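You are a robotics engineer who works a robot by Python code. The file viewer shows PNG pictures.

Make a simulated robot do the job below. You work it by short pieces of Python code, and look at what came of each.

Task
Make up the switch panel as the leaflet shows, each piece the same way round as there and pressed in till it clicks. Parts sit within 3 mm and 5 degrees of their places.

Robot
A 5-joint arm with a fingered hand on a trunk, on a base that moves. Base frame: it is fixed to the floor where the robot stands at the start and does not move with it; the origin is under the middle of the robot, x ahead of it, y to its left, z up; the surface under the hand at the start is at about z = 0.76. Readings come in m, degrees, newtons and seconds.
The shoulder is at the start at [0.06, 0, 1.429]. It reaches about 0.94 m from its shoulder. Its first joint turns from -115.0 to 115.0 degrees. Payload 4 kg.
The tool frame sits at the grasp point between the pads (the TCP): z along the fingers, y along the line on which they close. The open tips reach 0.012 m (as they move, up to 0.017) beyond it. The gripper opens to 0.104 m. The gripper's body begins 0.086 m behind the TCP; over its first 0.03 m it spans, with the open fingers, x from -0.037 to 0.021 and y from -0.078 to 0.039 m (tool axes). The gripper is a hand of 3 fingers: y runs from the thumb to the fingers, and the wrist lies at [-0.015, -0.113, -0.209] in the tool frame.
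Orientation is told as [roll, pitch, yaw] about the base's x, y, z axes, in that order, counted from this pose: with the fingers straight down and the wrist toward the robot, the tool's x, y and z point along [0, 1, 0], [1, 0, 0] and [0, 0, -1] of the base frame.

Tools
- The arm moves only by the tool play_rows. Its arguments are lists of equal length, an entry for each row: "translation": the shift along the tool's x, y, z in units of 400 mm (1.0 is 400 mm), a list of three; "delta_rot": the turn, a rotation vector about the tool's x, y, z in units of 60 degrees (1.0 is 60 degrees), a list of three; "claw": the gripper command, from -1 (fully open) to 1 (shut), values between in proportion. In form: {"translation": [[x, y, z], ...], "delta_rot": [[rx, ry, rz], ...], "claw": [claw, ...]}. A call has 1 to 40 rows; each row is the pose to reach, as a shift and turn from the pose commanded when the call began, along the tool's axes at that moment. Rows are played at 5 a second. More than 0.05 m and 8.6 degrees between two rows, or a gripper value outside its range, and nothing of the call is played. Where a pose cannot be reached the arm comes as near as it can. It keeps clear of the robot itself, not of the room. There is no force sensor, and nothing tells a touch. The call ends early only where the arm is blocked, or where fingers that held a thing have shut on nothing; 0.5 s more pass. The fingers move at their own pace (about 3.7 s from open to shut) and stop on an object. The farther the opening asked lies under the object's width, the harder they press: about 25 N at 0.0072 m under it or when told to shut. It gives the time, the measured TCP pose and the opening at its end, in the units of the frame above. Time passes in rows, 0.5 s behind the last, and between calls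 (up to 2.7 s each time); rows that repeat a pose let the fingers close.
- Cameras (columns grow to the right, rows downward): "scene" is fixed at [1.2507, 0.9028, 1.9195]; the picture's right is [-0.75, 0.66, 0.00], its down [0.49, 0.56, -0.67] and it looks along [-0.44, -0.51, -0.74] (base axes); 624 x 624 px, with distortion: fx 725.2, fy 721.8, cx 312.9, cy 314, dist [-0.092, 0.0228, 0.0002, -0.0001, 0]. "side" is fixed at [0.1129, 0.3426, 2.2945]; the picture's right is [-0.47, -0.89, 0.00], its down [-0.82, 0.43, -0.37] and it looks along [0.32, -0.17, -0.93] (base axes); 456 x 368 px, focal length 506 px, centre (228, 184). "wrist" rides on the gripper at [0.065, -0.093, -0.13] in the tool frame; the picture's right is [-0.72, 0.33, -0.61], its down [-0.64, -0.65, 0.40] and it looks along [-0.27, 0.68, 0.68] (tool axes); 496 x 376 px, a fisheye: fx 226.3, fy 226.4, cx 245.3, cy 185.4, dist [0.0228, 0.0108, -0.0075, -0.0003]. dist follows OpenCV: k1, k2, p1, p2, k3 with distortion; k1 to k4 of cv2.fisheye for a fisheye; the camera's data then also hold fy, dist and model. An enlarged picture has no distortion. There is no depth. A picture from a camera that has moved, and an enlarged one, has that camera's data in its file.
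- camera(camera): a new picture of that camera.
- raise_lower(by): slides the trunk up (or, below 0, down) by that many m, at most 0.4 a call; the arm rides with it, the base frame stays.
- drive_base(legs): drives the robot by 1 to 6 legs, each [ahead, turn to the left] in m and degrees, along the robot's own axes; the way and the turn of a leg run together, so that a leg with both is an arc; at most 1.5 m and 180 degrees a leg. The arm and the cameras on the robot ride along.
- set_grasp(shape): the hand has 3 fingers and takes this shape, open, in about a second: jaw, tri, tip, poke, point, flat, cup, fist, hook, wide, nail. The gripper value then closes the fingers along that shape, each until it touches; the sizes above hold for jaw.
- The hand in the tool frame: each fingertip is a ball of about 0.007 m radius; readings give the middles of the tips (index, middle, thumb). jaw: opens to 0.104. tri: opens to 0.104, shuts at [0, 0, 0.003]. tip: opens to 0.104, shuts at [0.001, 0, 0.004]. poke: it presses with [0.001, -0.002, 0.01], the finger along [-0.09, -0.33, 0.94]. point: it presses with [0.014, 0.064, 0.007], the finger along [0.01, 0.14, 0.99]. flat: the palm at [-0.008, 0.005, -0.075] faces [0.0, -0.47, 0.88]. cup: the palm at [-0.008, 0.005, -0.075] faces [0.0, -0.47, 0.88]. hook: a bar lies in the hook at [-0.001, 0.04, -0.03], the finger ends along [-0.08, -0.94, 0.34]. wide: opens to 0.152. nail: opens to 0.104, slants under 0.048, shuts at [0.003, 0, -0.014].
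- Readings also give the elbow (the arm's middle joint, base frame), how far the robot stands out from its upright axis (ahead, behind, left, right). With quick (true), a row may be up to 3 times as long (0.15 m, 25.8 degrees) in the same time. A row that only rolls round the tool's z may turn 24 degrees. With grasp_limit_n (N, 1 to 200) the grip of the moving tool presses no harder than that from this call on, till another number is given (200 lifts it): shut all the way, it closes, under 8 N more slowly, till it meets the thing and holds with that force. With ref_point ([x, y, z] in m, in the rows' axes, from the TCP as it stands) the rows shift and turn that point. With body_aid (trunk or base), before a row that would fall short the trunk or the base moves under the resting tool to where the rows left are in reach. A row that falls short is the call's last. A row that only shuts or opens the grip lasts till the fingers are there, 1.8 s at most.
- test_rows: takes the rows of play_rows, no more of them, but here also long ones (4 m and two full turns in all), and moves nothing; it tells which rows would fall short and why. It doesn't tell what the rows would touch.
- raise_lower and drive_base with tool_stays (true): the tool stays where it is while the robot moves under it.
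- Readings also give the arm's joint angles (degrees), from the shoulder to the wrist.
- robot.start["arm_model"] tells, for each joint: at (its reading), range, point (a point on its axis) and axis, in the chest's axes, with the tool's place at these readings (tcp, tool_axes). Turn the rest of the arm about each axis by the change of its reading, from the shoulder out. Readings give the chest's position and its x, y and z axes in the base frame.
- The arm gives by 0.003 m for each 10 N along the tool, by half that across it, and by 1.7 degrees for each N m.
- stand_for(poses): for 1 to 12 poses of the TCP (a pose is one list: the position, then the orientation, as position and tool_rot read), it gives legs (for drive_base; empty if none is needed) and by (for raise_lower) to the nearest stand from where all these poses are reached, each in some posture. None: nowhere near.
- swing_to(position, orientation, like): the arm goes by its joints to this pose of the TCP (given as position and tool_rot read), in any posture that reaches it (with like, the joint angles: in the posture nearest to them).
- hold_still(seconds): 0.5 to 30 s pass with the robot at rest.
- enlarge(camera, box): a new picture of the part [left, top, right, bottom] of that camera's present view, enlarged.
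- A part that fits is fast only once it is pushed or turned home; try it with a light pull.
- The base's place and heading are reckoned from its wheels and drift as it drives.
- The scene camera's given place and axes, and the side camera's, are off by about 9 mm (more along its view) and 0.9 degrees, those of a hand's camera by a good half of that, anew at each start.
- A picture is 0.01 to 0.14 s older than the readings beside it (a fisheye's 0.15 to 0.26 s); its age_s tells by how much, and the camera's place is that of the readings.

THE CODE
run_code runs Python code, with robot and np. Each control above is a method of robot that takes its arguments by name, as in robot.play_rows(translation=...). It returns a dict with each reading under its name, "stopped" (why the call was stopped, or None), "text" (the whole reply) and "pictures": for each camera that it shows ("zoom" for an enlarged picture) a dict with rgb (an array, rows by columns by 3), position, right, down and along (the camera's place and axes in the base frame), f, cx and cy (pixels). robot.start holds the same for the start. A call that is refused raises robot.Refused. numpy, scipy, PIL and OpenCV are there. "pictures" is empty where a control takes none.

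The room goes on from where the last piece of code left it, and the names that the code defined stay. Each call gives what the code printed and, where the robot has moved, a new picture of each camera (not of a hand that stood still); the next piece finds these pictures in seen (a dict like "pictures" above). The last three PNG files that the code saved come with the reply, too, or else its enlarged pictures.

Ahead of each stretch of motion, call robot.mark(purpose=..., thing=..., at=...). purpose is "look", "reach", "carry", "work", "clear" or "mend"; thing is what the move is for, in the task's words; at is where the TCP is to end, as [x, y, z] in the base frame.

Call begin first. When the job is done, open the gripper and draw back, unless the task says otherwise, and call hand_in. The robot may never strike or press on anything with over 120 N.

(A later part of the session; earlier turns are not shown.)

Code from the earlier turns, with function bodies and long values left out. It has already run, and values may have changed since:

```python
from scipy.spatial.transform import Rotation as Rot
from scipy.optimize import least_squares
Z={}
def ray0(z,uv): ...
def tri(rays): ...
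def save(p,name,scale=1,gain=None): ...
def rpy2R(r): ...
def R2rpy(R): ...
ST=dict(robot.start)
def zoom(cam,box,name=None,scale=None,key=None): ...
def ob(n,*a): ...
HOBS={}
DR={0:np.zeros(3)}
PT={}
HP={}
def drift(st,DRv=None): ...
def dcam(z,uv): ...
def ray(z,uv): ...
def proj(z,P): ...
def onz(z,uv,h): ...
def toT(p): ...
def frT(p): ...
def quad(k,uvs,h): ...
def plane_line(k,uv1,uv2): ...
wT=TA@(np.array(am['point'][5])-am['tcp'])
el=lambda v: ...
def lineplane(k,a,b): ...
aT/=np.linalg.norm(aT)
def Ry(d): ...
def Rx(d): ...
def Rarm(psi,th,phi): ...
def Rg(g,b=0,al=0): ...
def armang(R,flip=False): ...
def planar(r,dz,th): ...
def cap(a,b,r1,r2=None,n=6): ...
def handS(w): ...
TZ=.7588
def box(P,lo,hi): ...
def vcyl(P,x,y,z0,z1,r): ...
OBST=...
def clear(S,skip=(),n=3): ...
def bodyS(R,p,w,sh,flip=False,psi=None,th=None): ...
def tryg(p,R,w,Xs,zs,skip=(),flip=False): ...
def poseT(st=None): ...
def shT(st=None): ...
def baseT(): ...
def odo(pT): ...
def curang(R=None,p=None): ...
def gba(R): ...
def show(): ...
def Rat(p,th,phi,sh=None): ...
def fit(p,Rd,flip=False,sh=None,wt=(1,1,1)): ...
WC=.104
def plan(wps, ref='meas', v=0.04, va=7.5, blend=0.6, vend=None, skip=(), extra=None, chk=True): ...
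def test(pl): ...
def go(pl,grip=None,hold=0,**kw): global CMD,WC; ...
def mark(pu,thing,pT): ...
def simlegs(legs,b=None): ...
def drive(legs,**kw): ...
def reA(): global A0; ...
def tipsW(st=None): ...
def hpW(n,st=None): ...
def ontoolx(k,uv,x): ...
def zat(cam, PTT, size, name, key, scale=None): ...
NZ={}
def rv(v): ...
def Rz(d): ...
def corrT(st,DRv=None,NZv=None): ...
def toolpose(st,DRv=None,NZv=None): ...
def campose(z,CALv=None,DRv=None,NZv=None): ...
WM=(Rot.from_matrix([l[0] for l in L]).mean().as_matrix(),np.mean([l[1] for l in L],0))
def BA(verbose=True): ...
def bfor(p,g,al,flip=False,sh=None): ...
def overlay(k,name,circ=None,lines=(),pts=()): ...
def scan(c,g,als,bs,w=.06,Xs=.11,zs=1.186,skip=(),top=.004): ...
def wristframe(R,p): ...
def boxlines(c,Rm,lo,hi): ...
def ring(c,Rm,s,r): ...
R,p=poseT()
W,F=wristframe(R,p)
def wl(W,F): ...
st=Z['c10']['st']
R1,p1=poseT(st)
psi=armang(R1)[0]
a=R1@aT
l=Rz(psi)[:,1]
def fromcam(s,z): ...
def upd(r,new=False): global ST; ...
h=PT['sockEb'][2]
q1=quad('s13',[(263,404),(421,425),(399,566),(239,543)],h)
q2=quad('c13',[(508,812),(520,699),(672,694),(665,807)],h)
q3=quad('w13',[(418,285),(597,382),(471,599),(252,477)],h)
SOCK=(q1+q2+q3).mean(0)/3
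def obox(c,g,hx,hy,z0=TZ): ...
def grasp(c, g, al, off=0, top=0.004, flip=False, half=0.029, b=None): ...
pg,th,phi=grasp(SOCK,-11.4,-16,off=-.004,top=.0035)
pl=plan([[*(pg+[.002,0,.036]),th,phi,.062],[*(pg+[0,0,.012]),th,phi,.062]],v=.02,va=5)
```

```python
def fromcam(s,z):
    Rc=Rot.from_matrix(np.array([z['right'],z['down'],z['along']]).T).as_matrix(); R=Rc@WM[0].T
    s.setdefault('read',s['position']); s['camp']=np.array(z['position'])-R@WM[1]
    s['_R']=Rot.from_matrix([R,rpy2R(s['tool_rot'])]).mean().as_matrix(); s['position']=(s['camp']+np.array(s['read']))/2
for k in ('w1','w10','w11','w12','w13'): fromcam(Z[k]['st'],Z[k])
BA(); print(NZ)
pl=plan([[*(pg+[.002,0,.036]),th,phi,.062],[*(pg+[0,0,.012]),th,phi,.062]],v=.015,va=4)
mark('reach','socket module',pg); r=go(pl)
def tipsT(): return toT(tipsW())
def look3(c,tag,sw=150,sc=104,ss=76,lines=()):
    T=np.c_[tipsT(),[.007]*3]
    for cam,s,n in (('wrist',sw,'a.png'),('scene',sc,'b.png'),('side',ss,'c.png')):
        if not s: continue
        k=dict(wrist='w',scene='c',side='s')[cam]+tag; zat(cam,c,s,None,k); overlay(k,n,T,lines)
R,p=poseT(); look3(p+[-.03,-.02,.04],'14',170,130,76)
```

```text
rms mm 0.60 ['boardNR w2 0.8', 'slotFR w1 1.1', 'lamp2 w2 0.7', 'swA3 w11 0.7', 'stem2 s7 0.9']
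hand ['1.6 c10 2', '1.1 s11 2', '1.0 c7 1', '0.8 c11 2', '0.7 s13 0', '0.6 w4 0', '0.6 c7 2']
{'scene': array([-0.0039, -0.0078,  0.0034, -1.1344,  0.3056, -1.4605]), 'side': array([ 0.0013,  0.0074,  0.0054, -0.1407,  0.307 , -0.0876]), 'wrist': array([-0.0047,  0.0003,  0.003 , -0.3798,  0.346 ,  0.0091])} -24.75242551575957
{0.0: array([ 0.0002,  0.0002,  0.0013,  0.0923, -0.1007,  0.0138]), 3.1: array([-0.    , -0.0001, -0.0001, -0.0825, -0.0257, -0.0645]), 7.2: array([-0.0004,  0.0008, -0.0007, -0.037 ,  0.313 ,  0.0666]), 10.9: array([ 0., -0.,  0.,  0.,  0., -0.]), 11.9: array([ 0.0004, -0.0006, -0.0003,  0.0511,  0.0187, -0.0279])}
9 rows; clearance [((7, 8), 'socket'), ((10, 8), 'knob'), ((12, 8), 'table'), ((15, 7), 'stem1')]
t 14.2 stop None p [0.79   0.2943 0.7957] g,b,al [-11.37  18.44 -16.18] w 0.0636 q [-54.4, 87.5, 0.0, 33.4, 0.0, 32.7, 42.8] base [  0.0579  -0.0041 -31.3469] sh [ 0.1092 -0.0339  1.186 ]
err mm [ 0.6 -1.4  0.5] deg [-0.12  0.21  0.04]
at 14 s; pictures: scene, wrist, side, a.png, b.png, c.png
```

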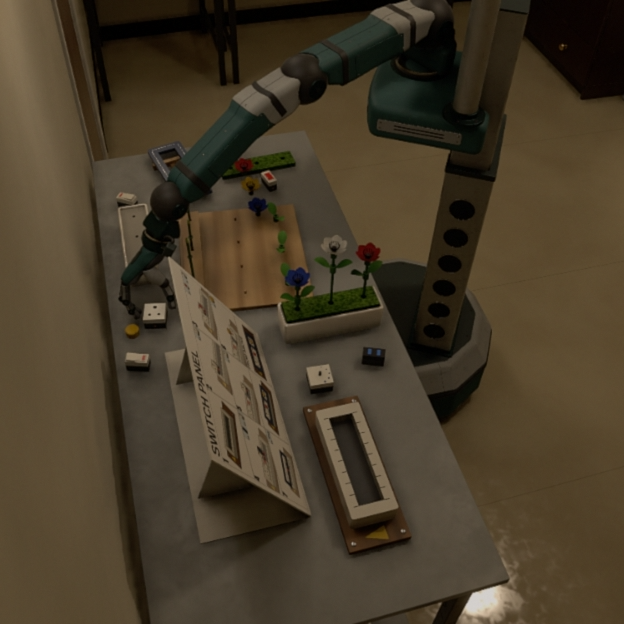

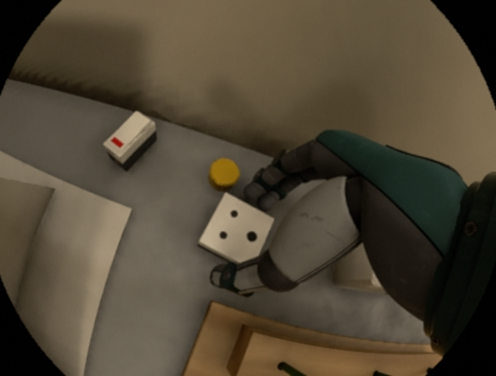

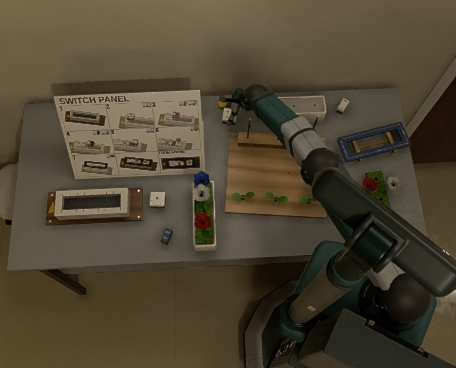

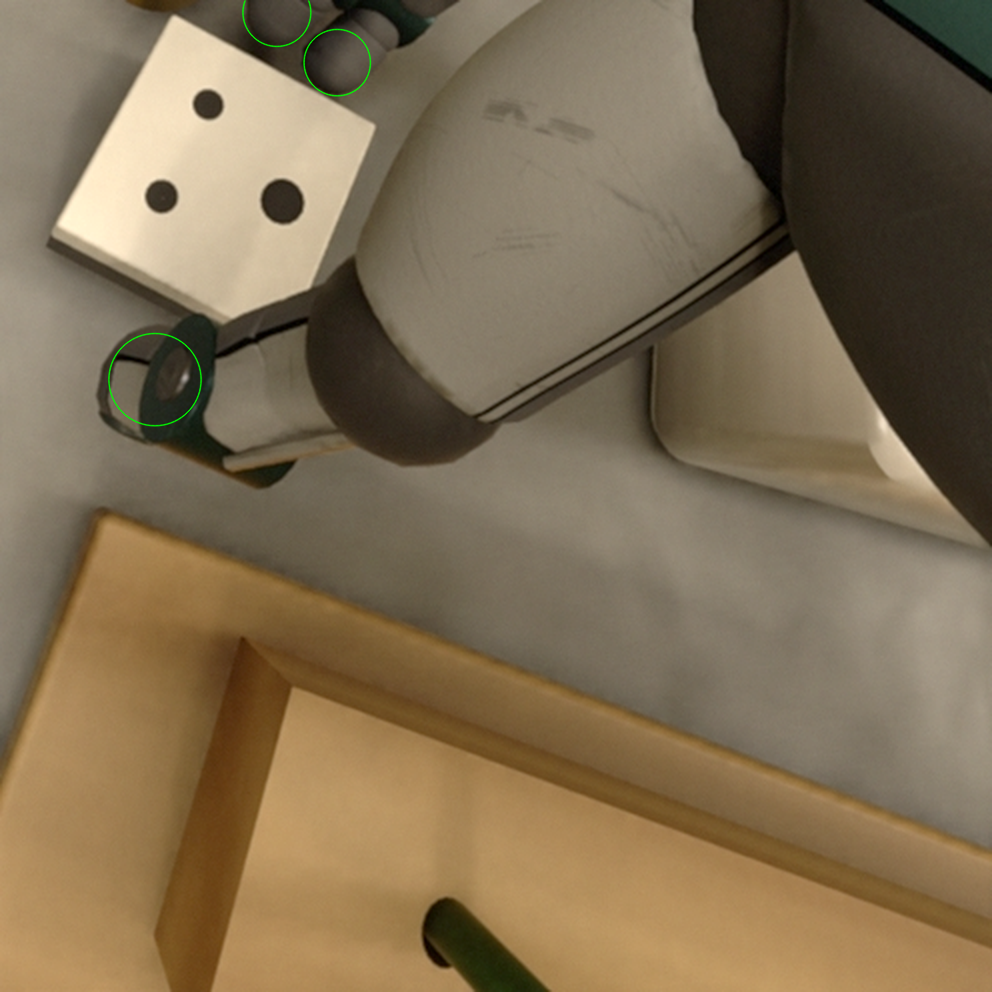

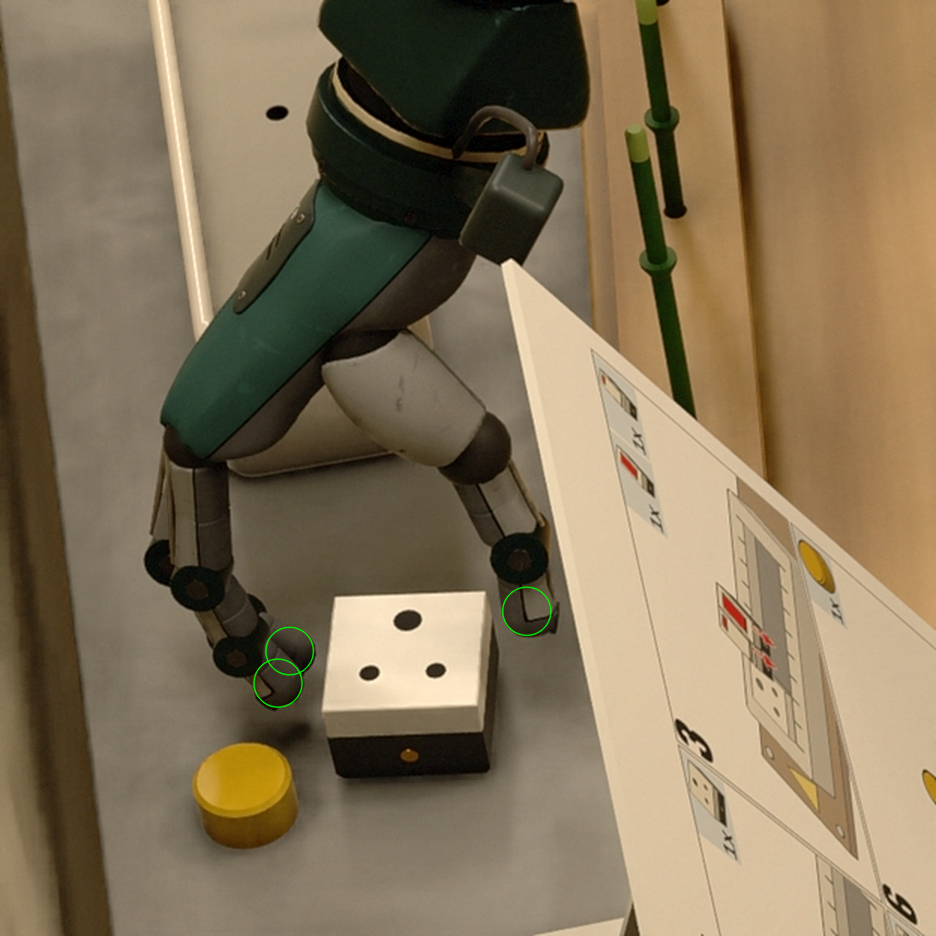

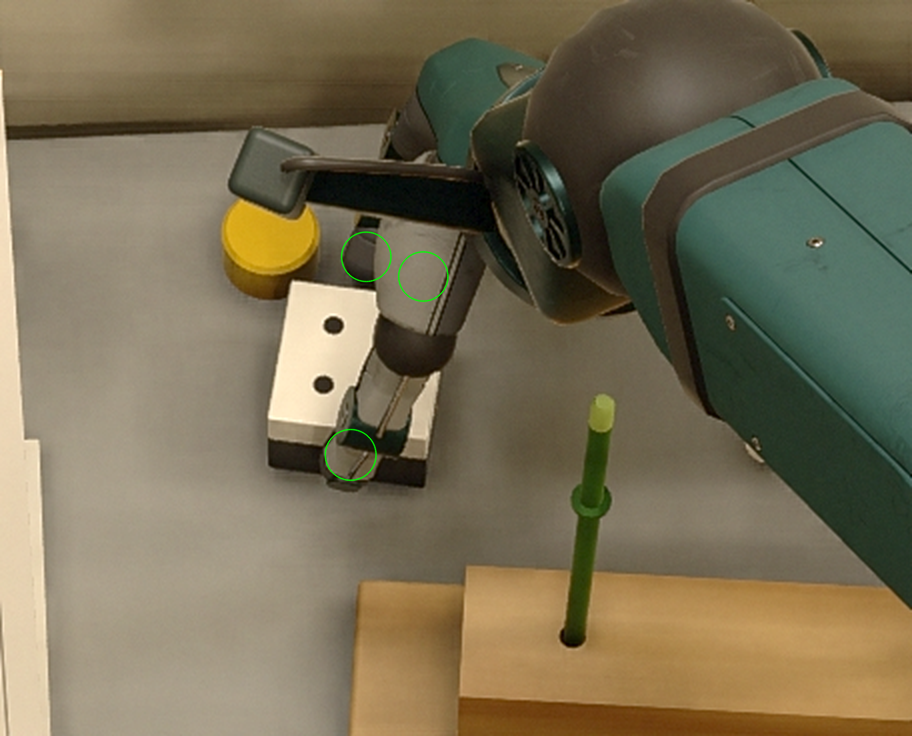

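```python
pl=plan([[*(pg+[0,0,-.0003]),th,phi,.056]],v=.008,va=4)
r=go(pl,grip=.03,grasp_limit_n=12); print(r['text']); R,p=poseT(); look3(p,'15',130,104,0)
```

```text
4 rows; clearance [((0, 3), 'table'), ((1, 3), 'socket'), ((7, 3), 'stem1'), ((9, 1), 'knob')]
t 16.2 stop None p [0.7897 0.2958 0.7824] g,b,al [-11.19  18.94 -15.57] w 0.0421 q [-54.6, 89.6, 0.0, 31.6, 0.0, 31.6, 43.0] base [  0.0579  -0.0041 -31.3469] sh [ 0.1092 -0.034   1.186 ]
err mm [ 0.4  0.2 -0.5] deg [ 0.24 -0.48  0.09]
time_s: 16.2
position: [0.8392, -0.0698, 0.7823]
tool_rot: [18.9, 15.5, -36.5]
gripper_width: 0.0421
shape: jaw
fingertips: [[0.0053, 0.0273, 0.0039], [-0.0112, 0.0278, 0.004], [0.0014, -0.0287, 0.0026]]
joint angles: [-54.6, 89.6, 0.0, 31.6, 0.0, 31.6, 43.0]
elbow: [0.4235, -0.0905, 1.1515]
joints allow a turn about the tool's z of: [0.0, 0.0]
trunk travel left (down, up): [-0.697, 0.293]
robot x, y, heading: [0.0495, -0.0272, -56.7]
stands out: [0.544, 0.286, 0.664, 0.326]
chest position: [0.0501, -0.026, 1.186]
chest axes: [[0.5489, -0.8359, 0.0], [0.8359, 0.5489, -0.0002], [0.0002, 0.0001, 1.0]]
at 16 s; pictures: scene, wrist, side, a.png, b.png
```

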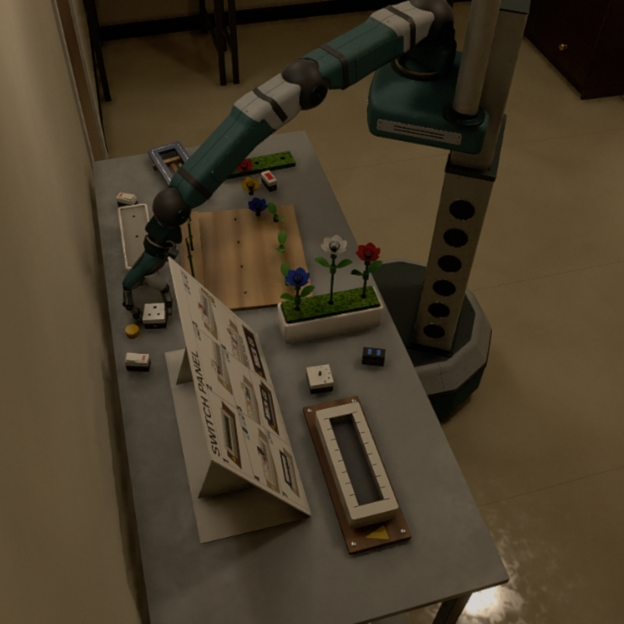

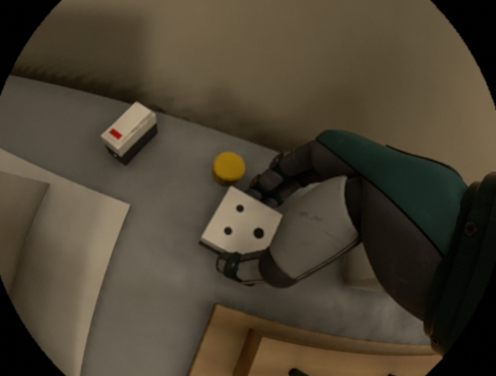

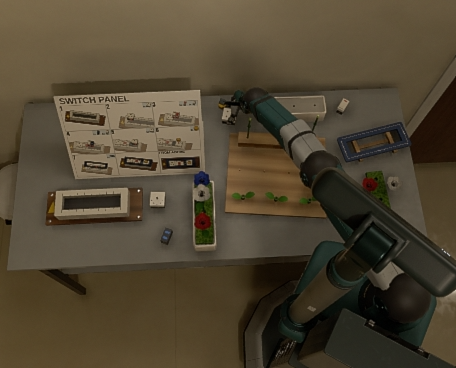

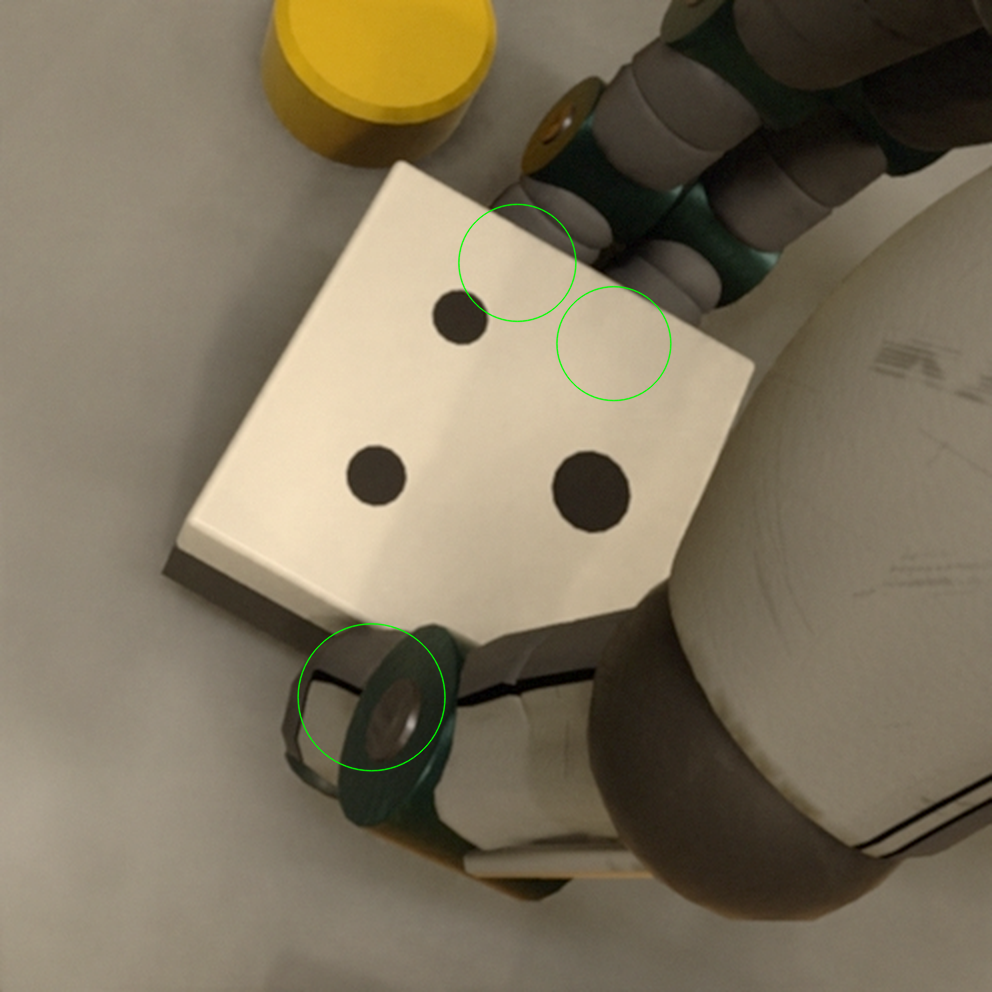

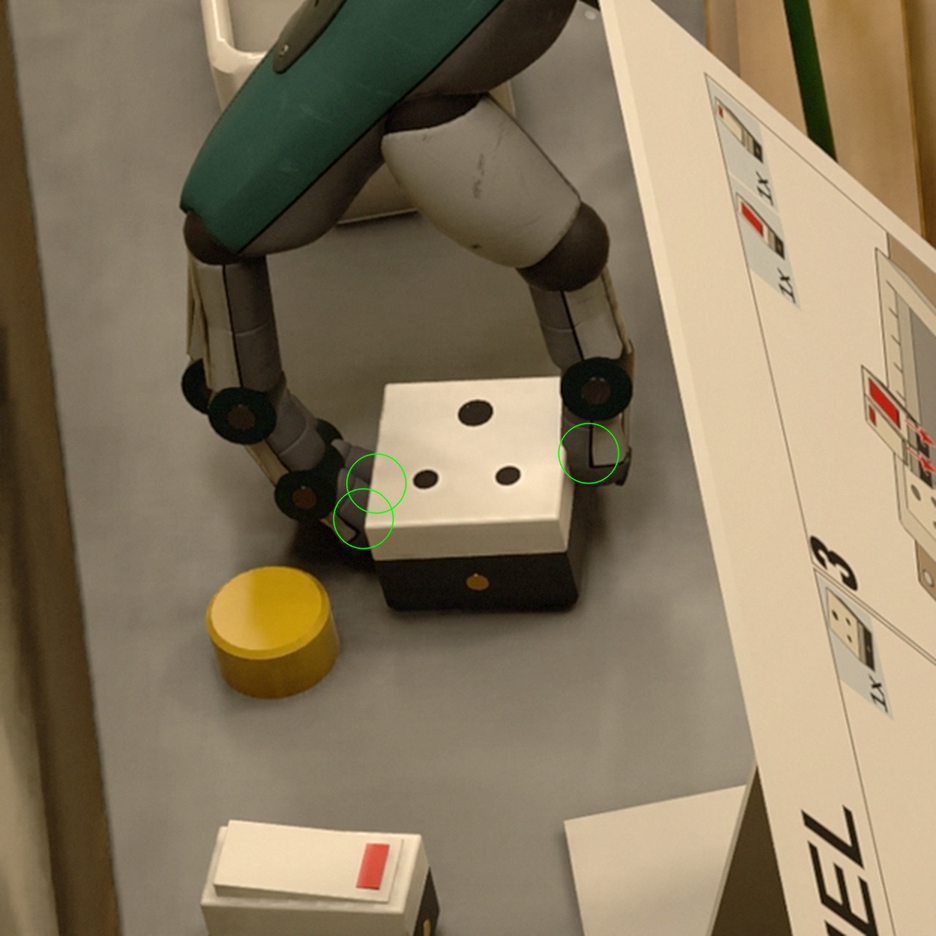

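```python
print([(toT(PT[n])-SOCK)@Rz(-101.4) for n in ['sockEb','sock1b','sock2b']])
def partfit(obs,R0_,p0,prior=None,flat=False):
    # obs: (key, uv, model point); returns pose in table frame
    rs=[(toT(ray(k,uv)[0]),toT(ray(k,uv)[1]),np.array(m,float)) for k,uv,m in obs]
    def f(x):
        R=rv(x[3:])@R0_; p=p0+x[:3]; r=[np.cross(p+R@m-o,d)/.0003 for o,d,m in rs]
        if flat: r.append(x[3:5]/.01)
        if prior is not None: r.append(x/np.array(prior))
        return np.concatenate(r)
    s=least_squares(f,np.zeros(6),x_scale=[.001]*3+[1]*3); R=rv(s.x[3:])@R0_; p=p0+s.x[:3]
    print('part p',p,'tiltX,tiltY,yaw',np.round(Rot.from_matrix(R).as_euler('zyx',degrees=True)[::-1],2),'res mm',np.round(np.linalg.norm(s.fun[:3*len(rs)].reshape(-1,3),axis=1)*.3,1)); return R,p
hs=.0222
SE,S1,S2=(.0114,0,0),(-.0082,.0095,0),(-.0082,-.0095,0)
Rp,pp=partfit([('w15',(591,491),SE),('w15',(461,317),S1),('w15',(376,475),S2),('w15',(399,158),(-hs,hs,0)),('w15',(756,362),(hs,hs,0)),('w15',(190,517),(-hs,-hs,0)),
 ('c15',(475,412),SE),('c15',(426,479),S1),('c15',(508,475),S2),('c15',(385,382),(hs,hs,0)),('c15',(366,523),(-hs,hs,0)),('c15',(559,517),(-hs,-hs,0))],Rz(-101.4),SOCK)
overlay('c15','a.png',lines=boxlines(pp,Rp,[-hs,-hs,-.032],[hs,hs,0])+boxlines(pp,Rp,[-hs,-hs,-.012],[hs,hs,0]))
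```

```text
[array([0.012 , 0.0005, 0.    ]), array([-0.0082,  0.0101,  0.    ]), array([-0.008 , -0.0089,  0.0001])]
part p [0.789  0.2989 0.7922] tiltX,tiltY,yaw [   0.52    1.26 -102.78] res mm [0.5 0.4 0.5 0.2 0.3 0.9 0.2 0.6 0.4 0.4 0.7 0.5]
at 16 s; pictures: a.png
```

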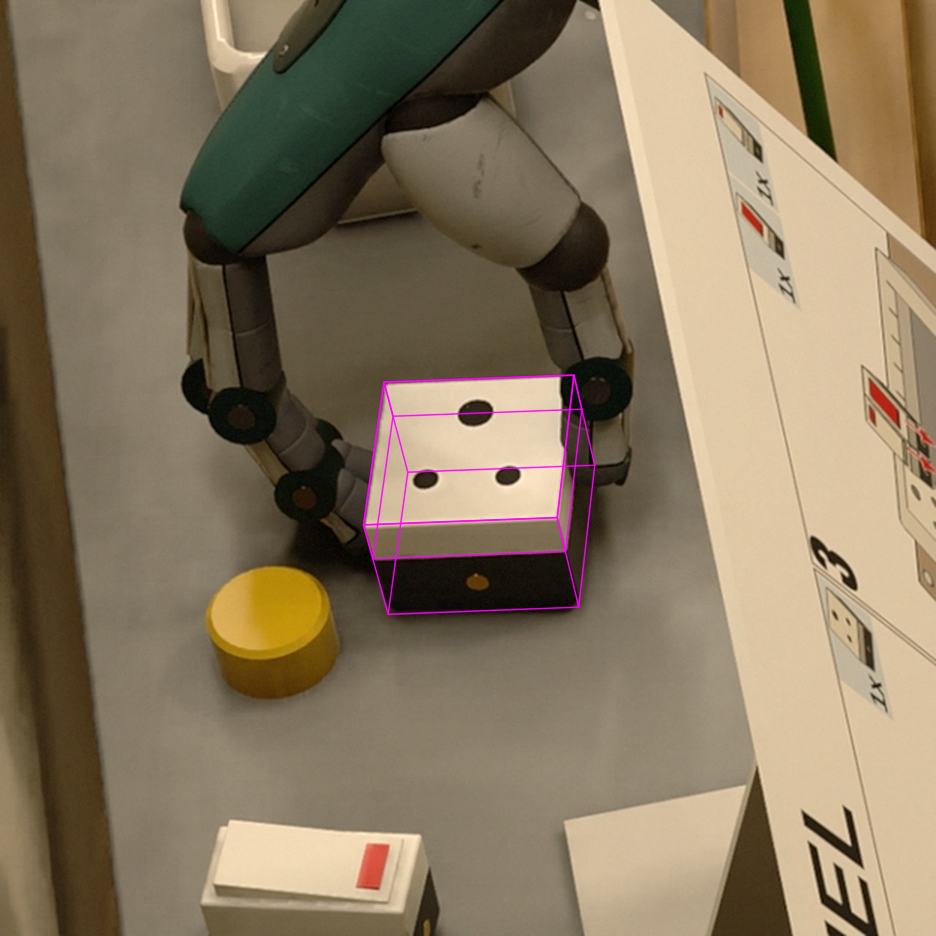

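```python
SE=(.0118,0,0)
def inhand(Rp,pp):
    R,p=poseT(); return R.T@Rp,R.T@(pp-p)
IH=inhand(Rp,pp); ex=np.r_[IH[1]+IH[0]@[0,0,-.016],.035]
def upright(IH,c,flip=False,yaw=None,wt=(1,1,1)):
    # TCP pose that puts the held part upright with its top centre at c
    Rd=(Rz(yaw) if yaw is not None else np.eye(3))@IH[0].T; _,th,phi=armang(Rd,flip); p=np.array(c,float)
    for _ in range(4):
        if yaw is not None: th,phi,e=fit(p,Rd,flip,wt=wt)
        R,psi=Rat(p,th,phi); p=np.array(c)-R@IH[1]
    print('psi %.1f th %.1f phi %.1f'%(psi,th,phi),'part tiltX,tiltY,yaw',np.round(Rot.from_matrix(R@IH[0]).as_euler('zyx',degrees=True)[::-1],2)); return p,th,phi
HT=.7916
pd,th2,phi2=upright(IH,[.368,.655,HT])
pl=plan([[.793,.296,.90,th,phi,WC],[.76,.285,1.02,th,phi,WC],[.56,.33,1.07,th,phi,WC],[.41,.53,1.05,th2,phi2,WC],[*(pd+[0,-.005,.10]),th2,phi2,WC],[*(pd+[0,0,.012]),th2,phi2,WC]],skip=('socket',),extra=ex,blend=1); test(pl)
```

```text
psi 66.5 th 28.2 phi 41.0 part tiltX,tiltY,yaw [ -0.   -0.  -57.8]
27 rows; clearance [((-6, 26), 'table'), ((10, 0), 'knob'), ((11, 26), 'housing'), ((14, 0), 'stem1')]
every row is in reach
fingertips at the last pose, as now bent (base frame): [[0.639, 0.444, 0.786], [0.641, 0.428, 0.781], [0.586, 0.431, 0.799]]
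at 16 s; pictures: scene, wrist, side
```

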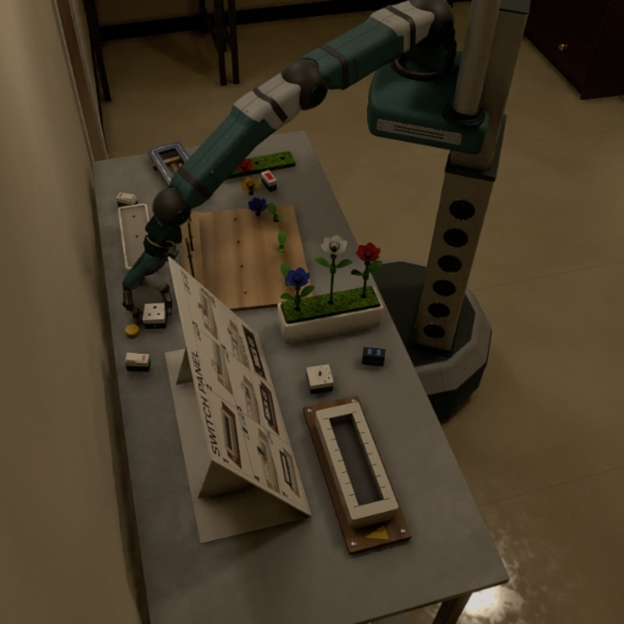

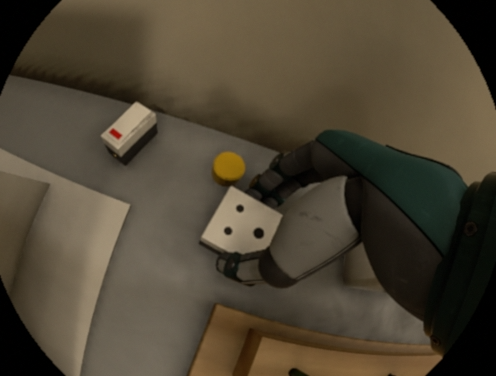

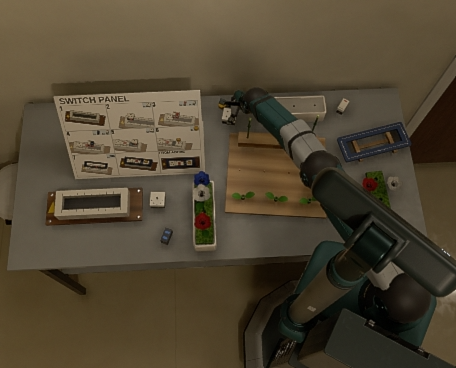

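```python
pd,th2,phi2=upright(IH,[.359,.655,HT])
mark('carry','socket module',pd)
pl=plan([[.791,.296,.83,th,phi,WC]],v=.02,skip=('socket',)); r=go(pl)
R,p=poseT(); look3(p,'16',130,104,0,lines=boxlines(p+R@IH[1],R@IH[0],[-hs,-hs,-.032],[hs,hs,0]))
```

```text
psi 67.1 th 28.2 phi 41.0 part tiltX,tiltY,yaw [ -0.    -0.   -57.16]
5 rows; clearance [((9, 0), 'stem1'), ((10, 0), 'table'), ((16, 0), 'knob'), ((43, 3), 'leaflet')]
t 17.6 stop None p [0.7898 0.2963 0.8296] g,b,al [-11.48  18.44 -16.47] w 0.0414 q [-54.6, 82.1, 0.0, 38.1, 0.0, 33.5, 43.2] base [  0.0579  -0.0041 -31.3469] sh [ 0.1092 -0.0339  1.186 ]
err mm [-1.2  0.3 -0.4] deg [-0.06  0.49 -0.05]
at 18 s; pictures: scene, wrist, side, a.png, b.png
```

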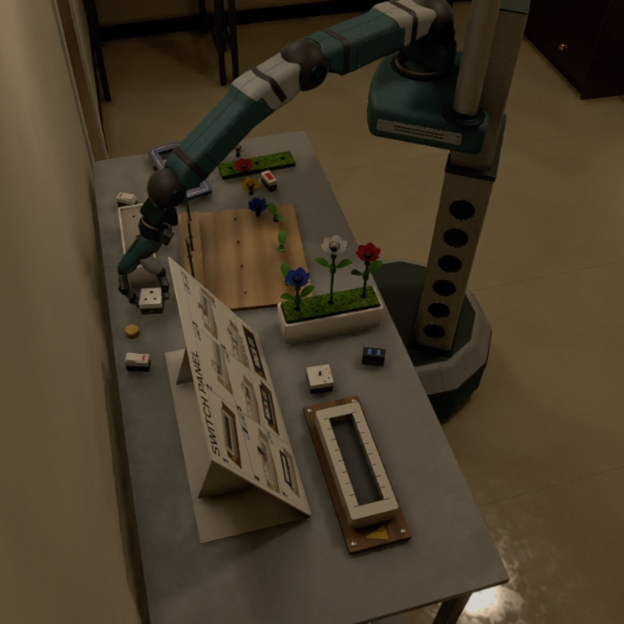

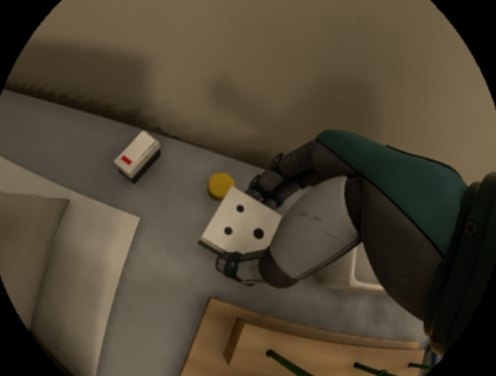

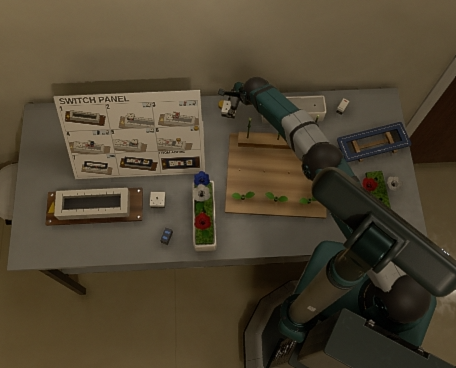

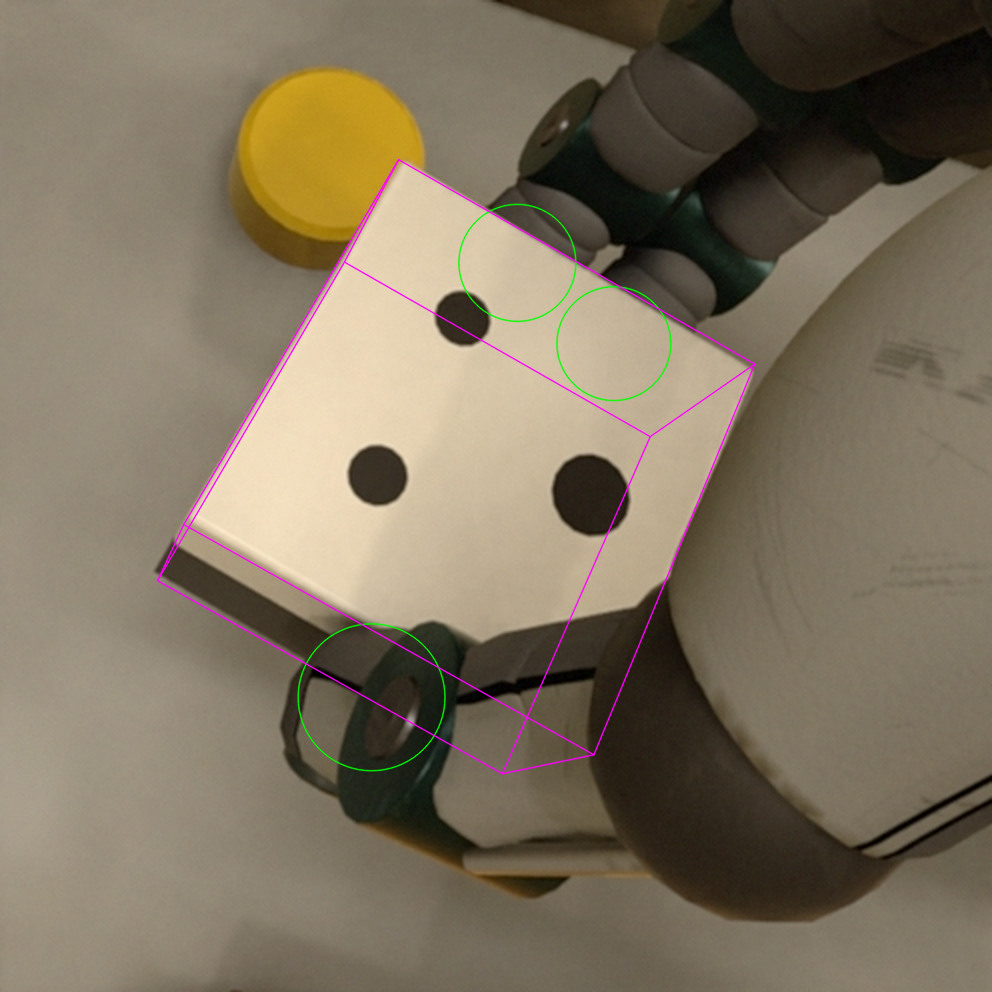

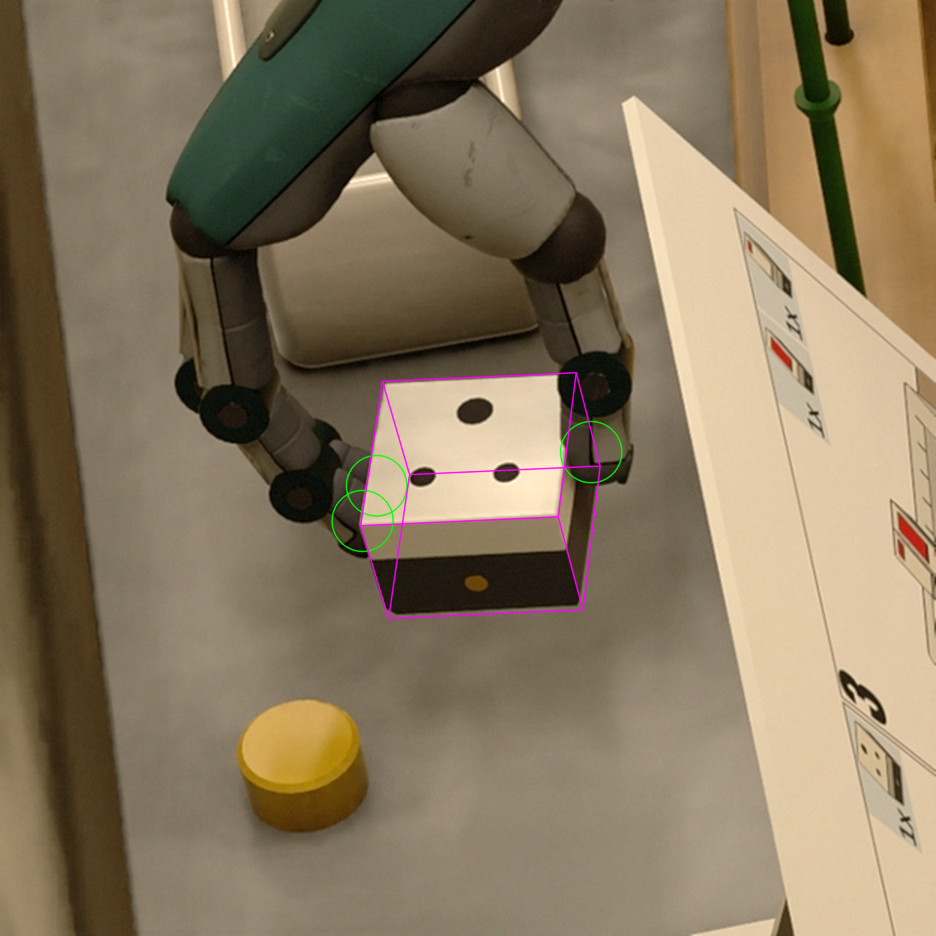

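```python
pl=plan([[.792,.294,.92,th,phi,WC],[.76,.28,1.03,th,phi,WC],[.56,.32,1.08,th,phi,WC],[.40,.53,1.06,th2,phi2,WC],[*(pd+[0,-.005,.10]),th2,phi2,WC],[*(pd+[0,0,.012]),th2,phi2,WC]],skip=('socket','table','knob'),extra=ex,blend=1)
r=go(pl)
R,p=poseT(); zat('wrist',[.47,.68,.80],190,'a.png','w17'); zat('scene',p+[.0,0,.07],130,'b.png','c17'); zat('side',p+[.02,0,.06],76,'c.png','s17')
print(proj('w17',[PT[n] for n in ['slotFL','slotNL','slotFR','slotNR','screwNL']]))
for k in ('c17','s17'): print(proj(k,[*tipsW(),hpW('sc1'),hpW('sc2')]))
```

```text
26 rows; clearance [((19, 25), 'housing'), ((34, 14), 'flW'), ((34, 25), 'plate'), ((40, 0), 'stem1')]
t 23.2 stop None p [0.3633 0.6518 0.7909] g,b,al [ 34.16  18.85 -14.22] w 0.042 q [-98.3, 80.0, 0.0, 50.3, 0.0, 21.5, 41.1] base [  0.0579  -0.0041 -31.3469] sh [ 0.1092 -0.0338  1.186 ]
err mm [ 1.4 -1.7 -3. ] deg [ 0.16  0.09 -0.24]
[[201.0792  98.1094]
 [ 79.7622 109.9962]
 [583.1311 569.2829]
 [473.3954 630.9757]
 [-81.4059 133.3396]]
[[389.5443 714.7691]
 [343.4614 685.7278]
 [499.6464 544.9217]
 [308.3761 371.2961]
 [347.3189 254.0012]]
[[431.0187 453.7175]
 [489.5009 427.3209]
 [558.0021 597.8611]
 [473.6926 225.1744]
 [522.9003 247.9679]]
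at 23 s; pictures: scene, wrist, side, a.png, b.png, c.png
```

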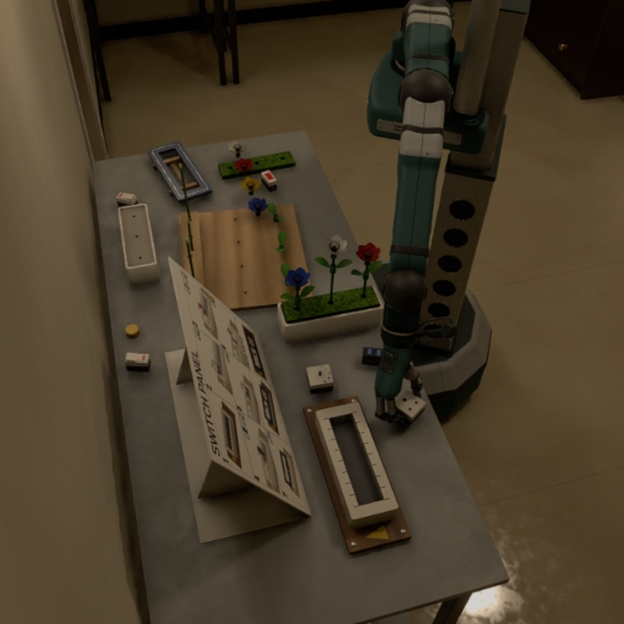

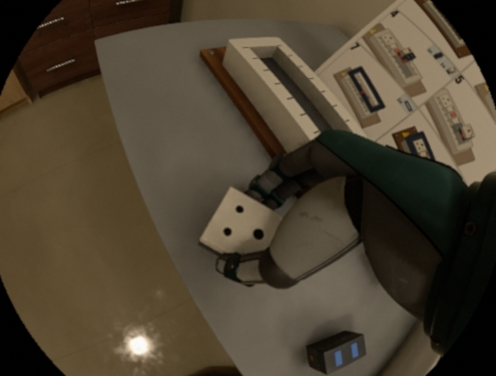

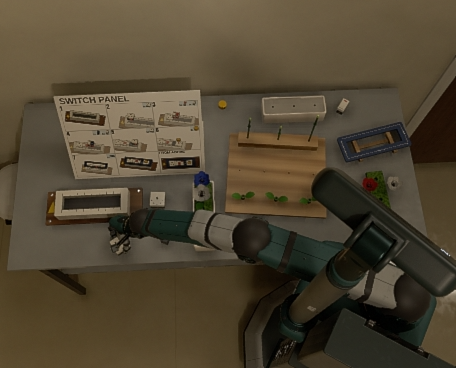

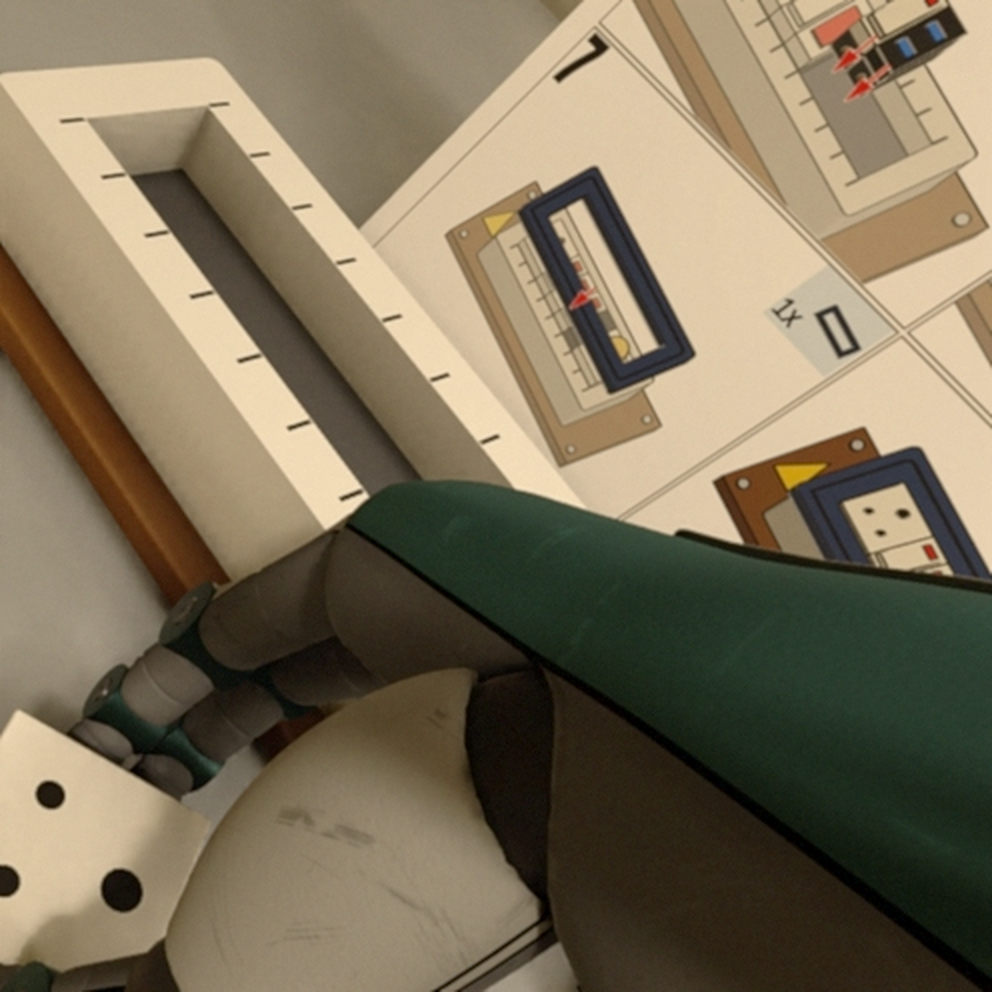

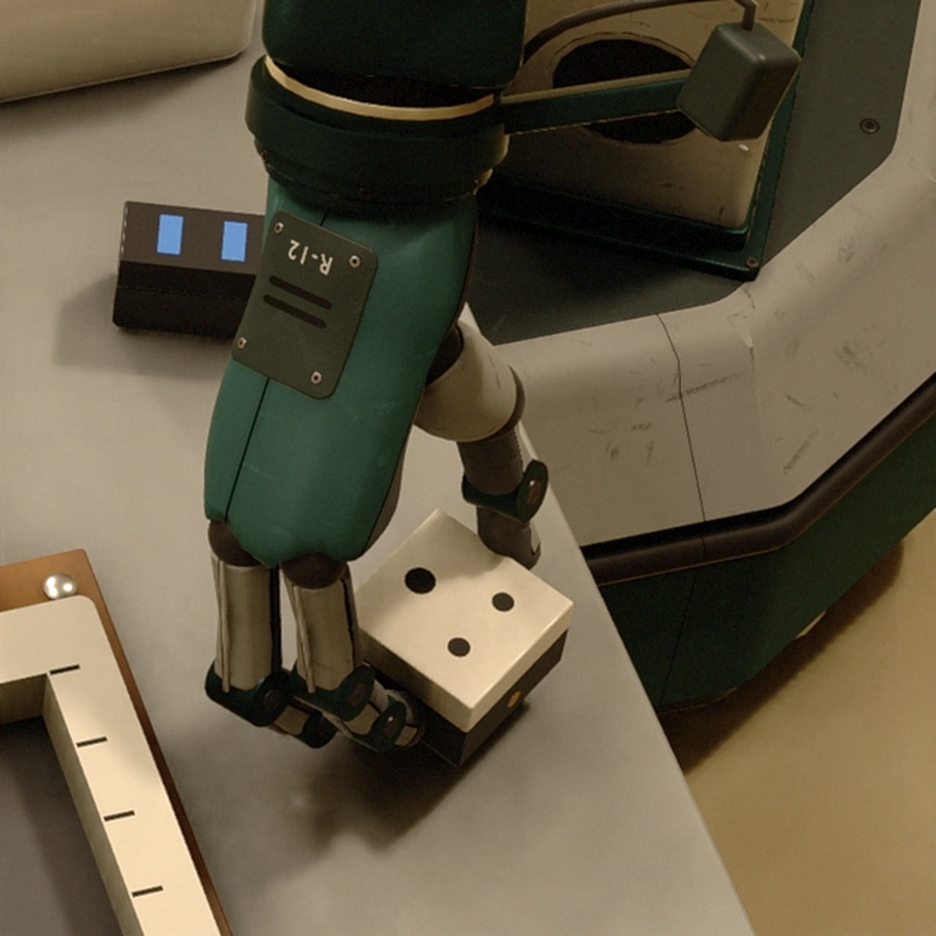

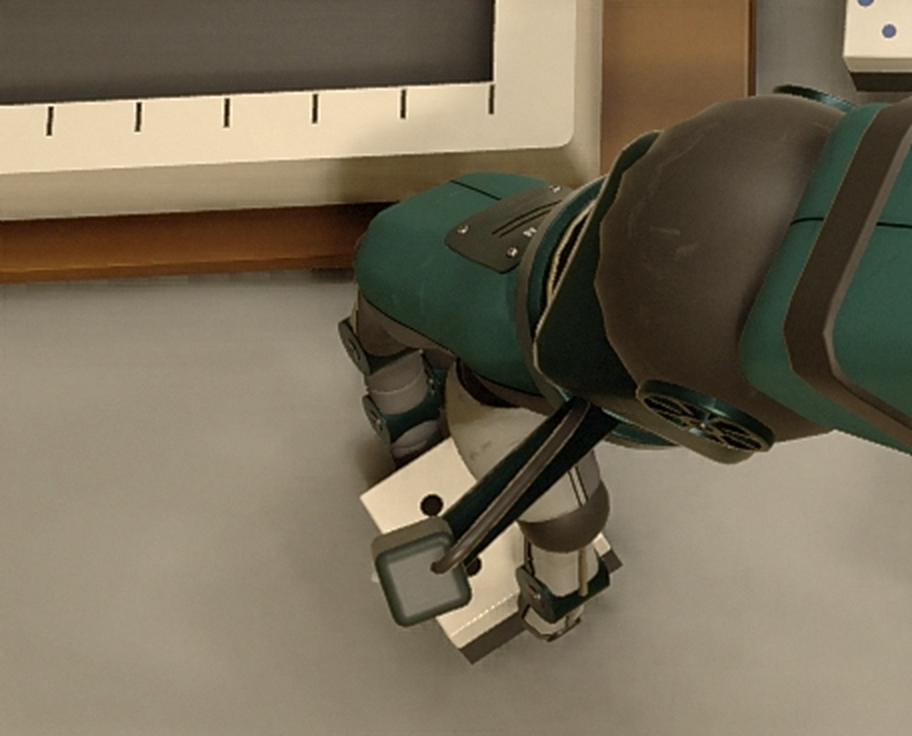

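```python
HOBS['sc1']+=[('c17',(316,378)),('s17',(463,230))]; HOBS['sc2']+=[('c17',(355,261)),('s17',(513,252))]; HOBS['led']+=[('c17',(743,148))]
HOBS['sc3']=[('c17',(241,343)),('c7',(516,190))]; HOBS['sc4']=[('c17',(279,228)),('s17',(556,188)),('s13',(781,141)),('s11',(510,255)),('c7',(608,129))]
HP['sc3']=HP['sc1']+[-.024,0,0]; HP['sc4']=HP['sc2']+[-.024,0,0]
ob('slotFL','w17',(208,107)); ob('slotNL','w17',(86,120))
BA(); print(NZ,DR,HP,[(n,toT(PT[n])) for n in ['slotFL','slotNL','slotFR','slotNR','sockEb','tabNR']]); show()
def down(k,uv,Pw):
    o,d=ray(k,uv); t=((Pw-o)[:2]@d[:2])/(d[:2]@d[:2]); return o+t*d-Pw
print('depth',down('w17',(182,169),PT['slotFL']),down('s1',(329,353),PT['slotFL']),down('c4',(535,888),PT['slotNR']))
R,p=poseT(); Rp,pp=partfit([('w17',(122,890),SE),('w17',(50,795),S1),('w17',(4,881),S2),('w17',(17,709),(-hs,hs,0)),('c17',(420,580),SE),('c17',(459,648),S1),('c17',(503,602),S2),('c17',(468,706),(-hs,hs,0)),('c17',(574,603),(-hs,-hs,0)),('c17',(440,508),(hs,-hs,0)),('s17',(432,505),S1),('s17',(360,495),(-hs,hs,0))],R@IH[0],p+R@IH[1])
```

```text
rms mm 0.60 ['boardNR w2 0.8', 'slotFR w1 1.1', 'lamp2 w2 0.6', 'stem2 s7 0.9', 'lamp1 s10 0.4']
hand ['8.0 c17 sc4', '2.4 s13 sc4', '1.7 s11 sc4', '1.4 c10 2', '1.3 c7 sc4', '0.9 s11 2', '0.9 s17 sc4']
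{'scene': array([-0.0034, -0.0078,  0.0055, -1.125 ,  0.2973, -1.4722]), 'side': array([ 0.001 ,  0.0071,  0.007 , -0.1628,  0.3222, -0.1047]), 'wrist': array([-0.0049,  0.0004,  0.003 , -0.3464,  0.3829, -0.0636])} -24.74421144505547
{0.0: array([ 0.0002,  0.0002,  0.0012,  0.1685, -0.063 ,  0.0094]), 3.1: array([ 0.0003, -0.0004, -0.0001, -0.0868, -0.0339, -0.0584]), 7.2: array([-0.0008,  0.0007, -0.0008, -0.031 ,  0.3123,  0.0777]), 10.9: array([ 0., -0., -0.,  0.,  0., -0.]), 11.9: array([ 0.0001, -0.0009, -0.0001, -0.0088,  0.0879, -0.0025]), 14.2: array([ 0.0004, -0.0006, -0.0003,  0.0511,  0.0187, -0.0279]), 16.2: array([ 0.0004, -0.0006, -0.0003,  0.0511,  0.0187, -0.0279]), 17.6: array([ 0.0004, -0.0006, -0.0003,  0.0511,  0.0187, -0.0279]), 23.2: array([ 0.0003,  0.0006,  0.    ,  0.0213, -0.0756, -0.0019])} {0: array([0., 0., 0.]), 1: array([0.0011, 0.0001, 0.592 ])} {'sc1': array([ 0.0037, -0.0002, -0.1149]), 'sc2': array([ 0.0036, -0.0254, -0.1328]), 'led': array([ 0.0742, -0.0948, -0.1355]), 'sc3': array([-0.0204,  0.0006, -0.1154]), 'sc4': array([-0.0122, -0.0152, -0.1356])} [('slotFL', array([0.5163, 0.8324, 0.8093])), ('slotNL', array([0.4712, 0.8325, 0.8093])), ('slotFR', array([0.5163, 0.6526, 0.8095])), ('slotNR', array([0.4711, 0.6523, 0.8095])), ('sockEb', array([0.7855, 0.2873, 0.7916])), ('tabNR', array([ 0.305 , -0.2961,  0.7589]))]
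t 23.2 stop None p [0.3624 0.6534 0.7913] g,b,al [ 34.16  18.8  -14.13] w 0.042 q [-98.3, 80.0, 0.0, 50.3, 0.0, 21.5, 41.1] base [  0.0574  -0.0035 -31.3638] sh [ 0.1086 -0.0331  1.186 ]
depth [-0.      0.     -0.0199] [-0.0001  0.0005 -0.0184] [-0.0001  0.0001 -0.0203]
part p [0.3591 0.6546 0.8008] tiltX,tiltY,yaw [ -0.31   0.26 -58.1 ] res mm [0.4 0.3 0.2 0.3 0.1 0.4 0.2 1.  0.2 0.2 0.4 0.5]
at 23 s; pictures: none, as the robot has not moved
```

```python
HOBS['sc4']=[('c17',(279,228)),('c7',(608,129))]; HP['sc4']=HP['sc2']+[-.024,0,0]; BA(False)
R,p=poseT(); _,th,phi=curang()
pl=plan([[*(p+[0,0,-.0092]),th,phi,WC]],v=.008,chk=False); mark('carry','socket module',pl['end'][1]); r=go(pl,grip=.062)
R,p=poseT(); sh=shT(); tr=sh+Rz(48)@[.6,0,0]; tr[2]=1.075
pl=plan([[*(p+[-.002,0,.07]),th,phi,.064],[.36,.60,1.04,32,25,.064],[*tr,37,7,.064]],blend=.8,skip=('socket',)); test(pl)
mark('clear','socket module',tr); r=go(pl)
print(simlegs([[-.17,-58],[-1.04,0]]))
zat('scene',[.359,.655,.78],104,'a.png','c18'); zat('side',[.359,.655,.78],76,'b.png','s18')
```

```text
t 25.2 stop None p [0.3629 0.6536 0.7833] g,b,al [ 34.12  18.84 -14.01] w 0.0622 q [-98.3, 81.4, 0.0, 48.9, 0.0, 21.4, 41.1] base [  0.0574  -0.0035 -31.3902] sh [ 0.1084 -0.0336  1.1861]
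err mm [0.3 0.2 1.3] deg [ 0.09 -0.09 -0.03]
15 rows; clearance [((16, 0), 'housing'), ((16, 0), 'table'), ((28, 0), 'plate'), ((61, 11), 'flW')]
every row is in reach
fingertips at the last pose, as now bent (base frame): [[0.672, 0.174, 1.073], [0.677, 0.157, 1.073], [0.6, 0.147, 1.074]]
t 28.7 stop None p [0.5098 0.4154 1.0777] g,b,al [41.12  4.   -0.39] w 0.0643 q [-77.7, 26.4, 0.0, 101.2, 0.0, 15.7, 6.6] base [  0.0574  -0.0035 -31.3902] sh [ 0.1085 -0.0335  1.186 ]
err mm [-0.   3.1  2.7] deg [-0.27 -0.    0.55]
[[ -0.0231   0.138  -89.3902]
 [ -0.0341   1.178  -89.3902]]
at 29 s; pictures: scene, wrist, side, a.png, b.png
```

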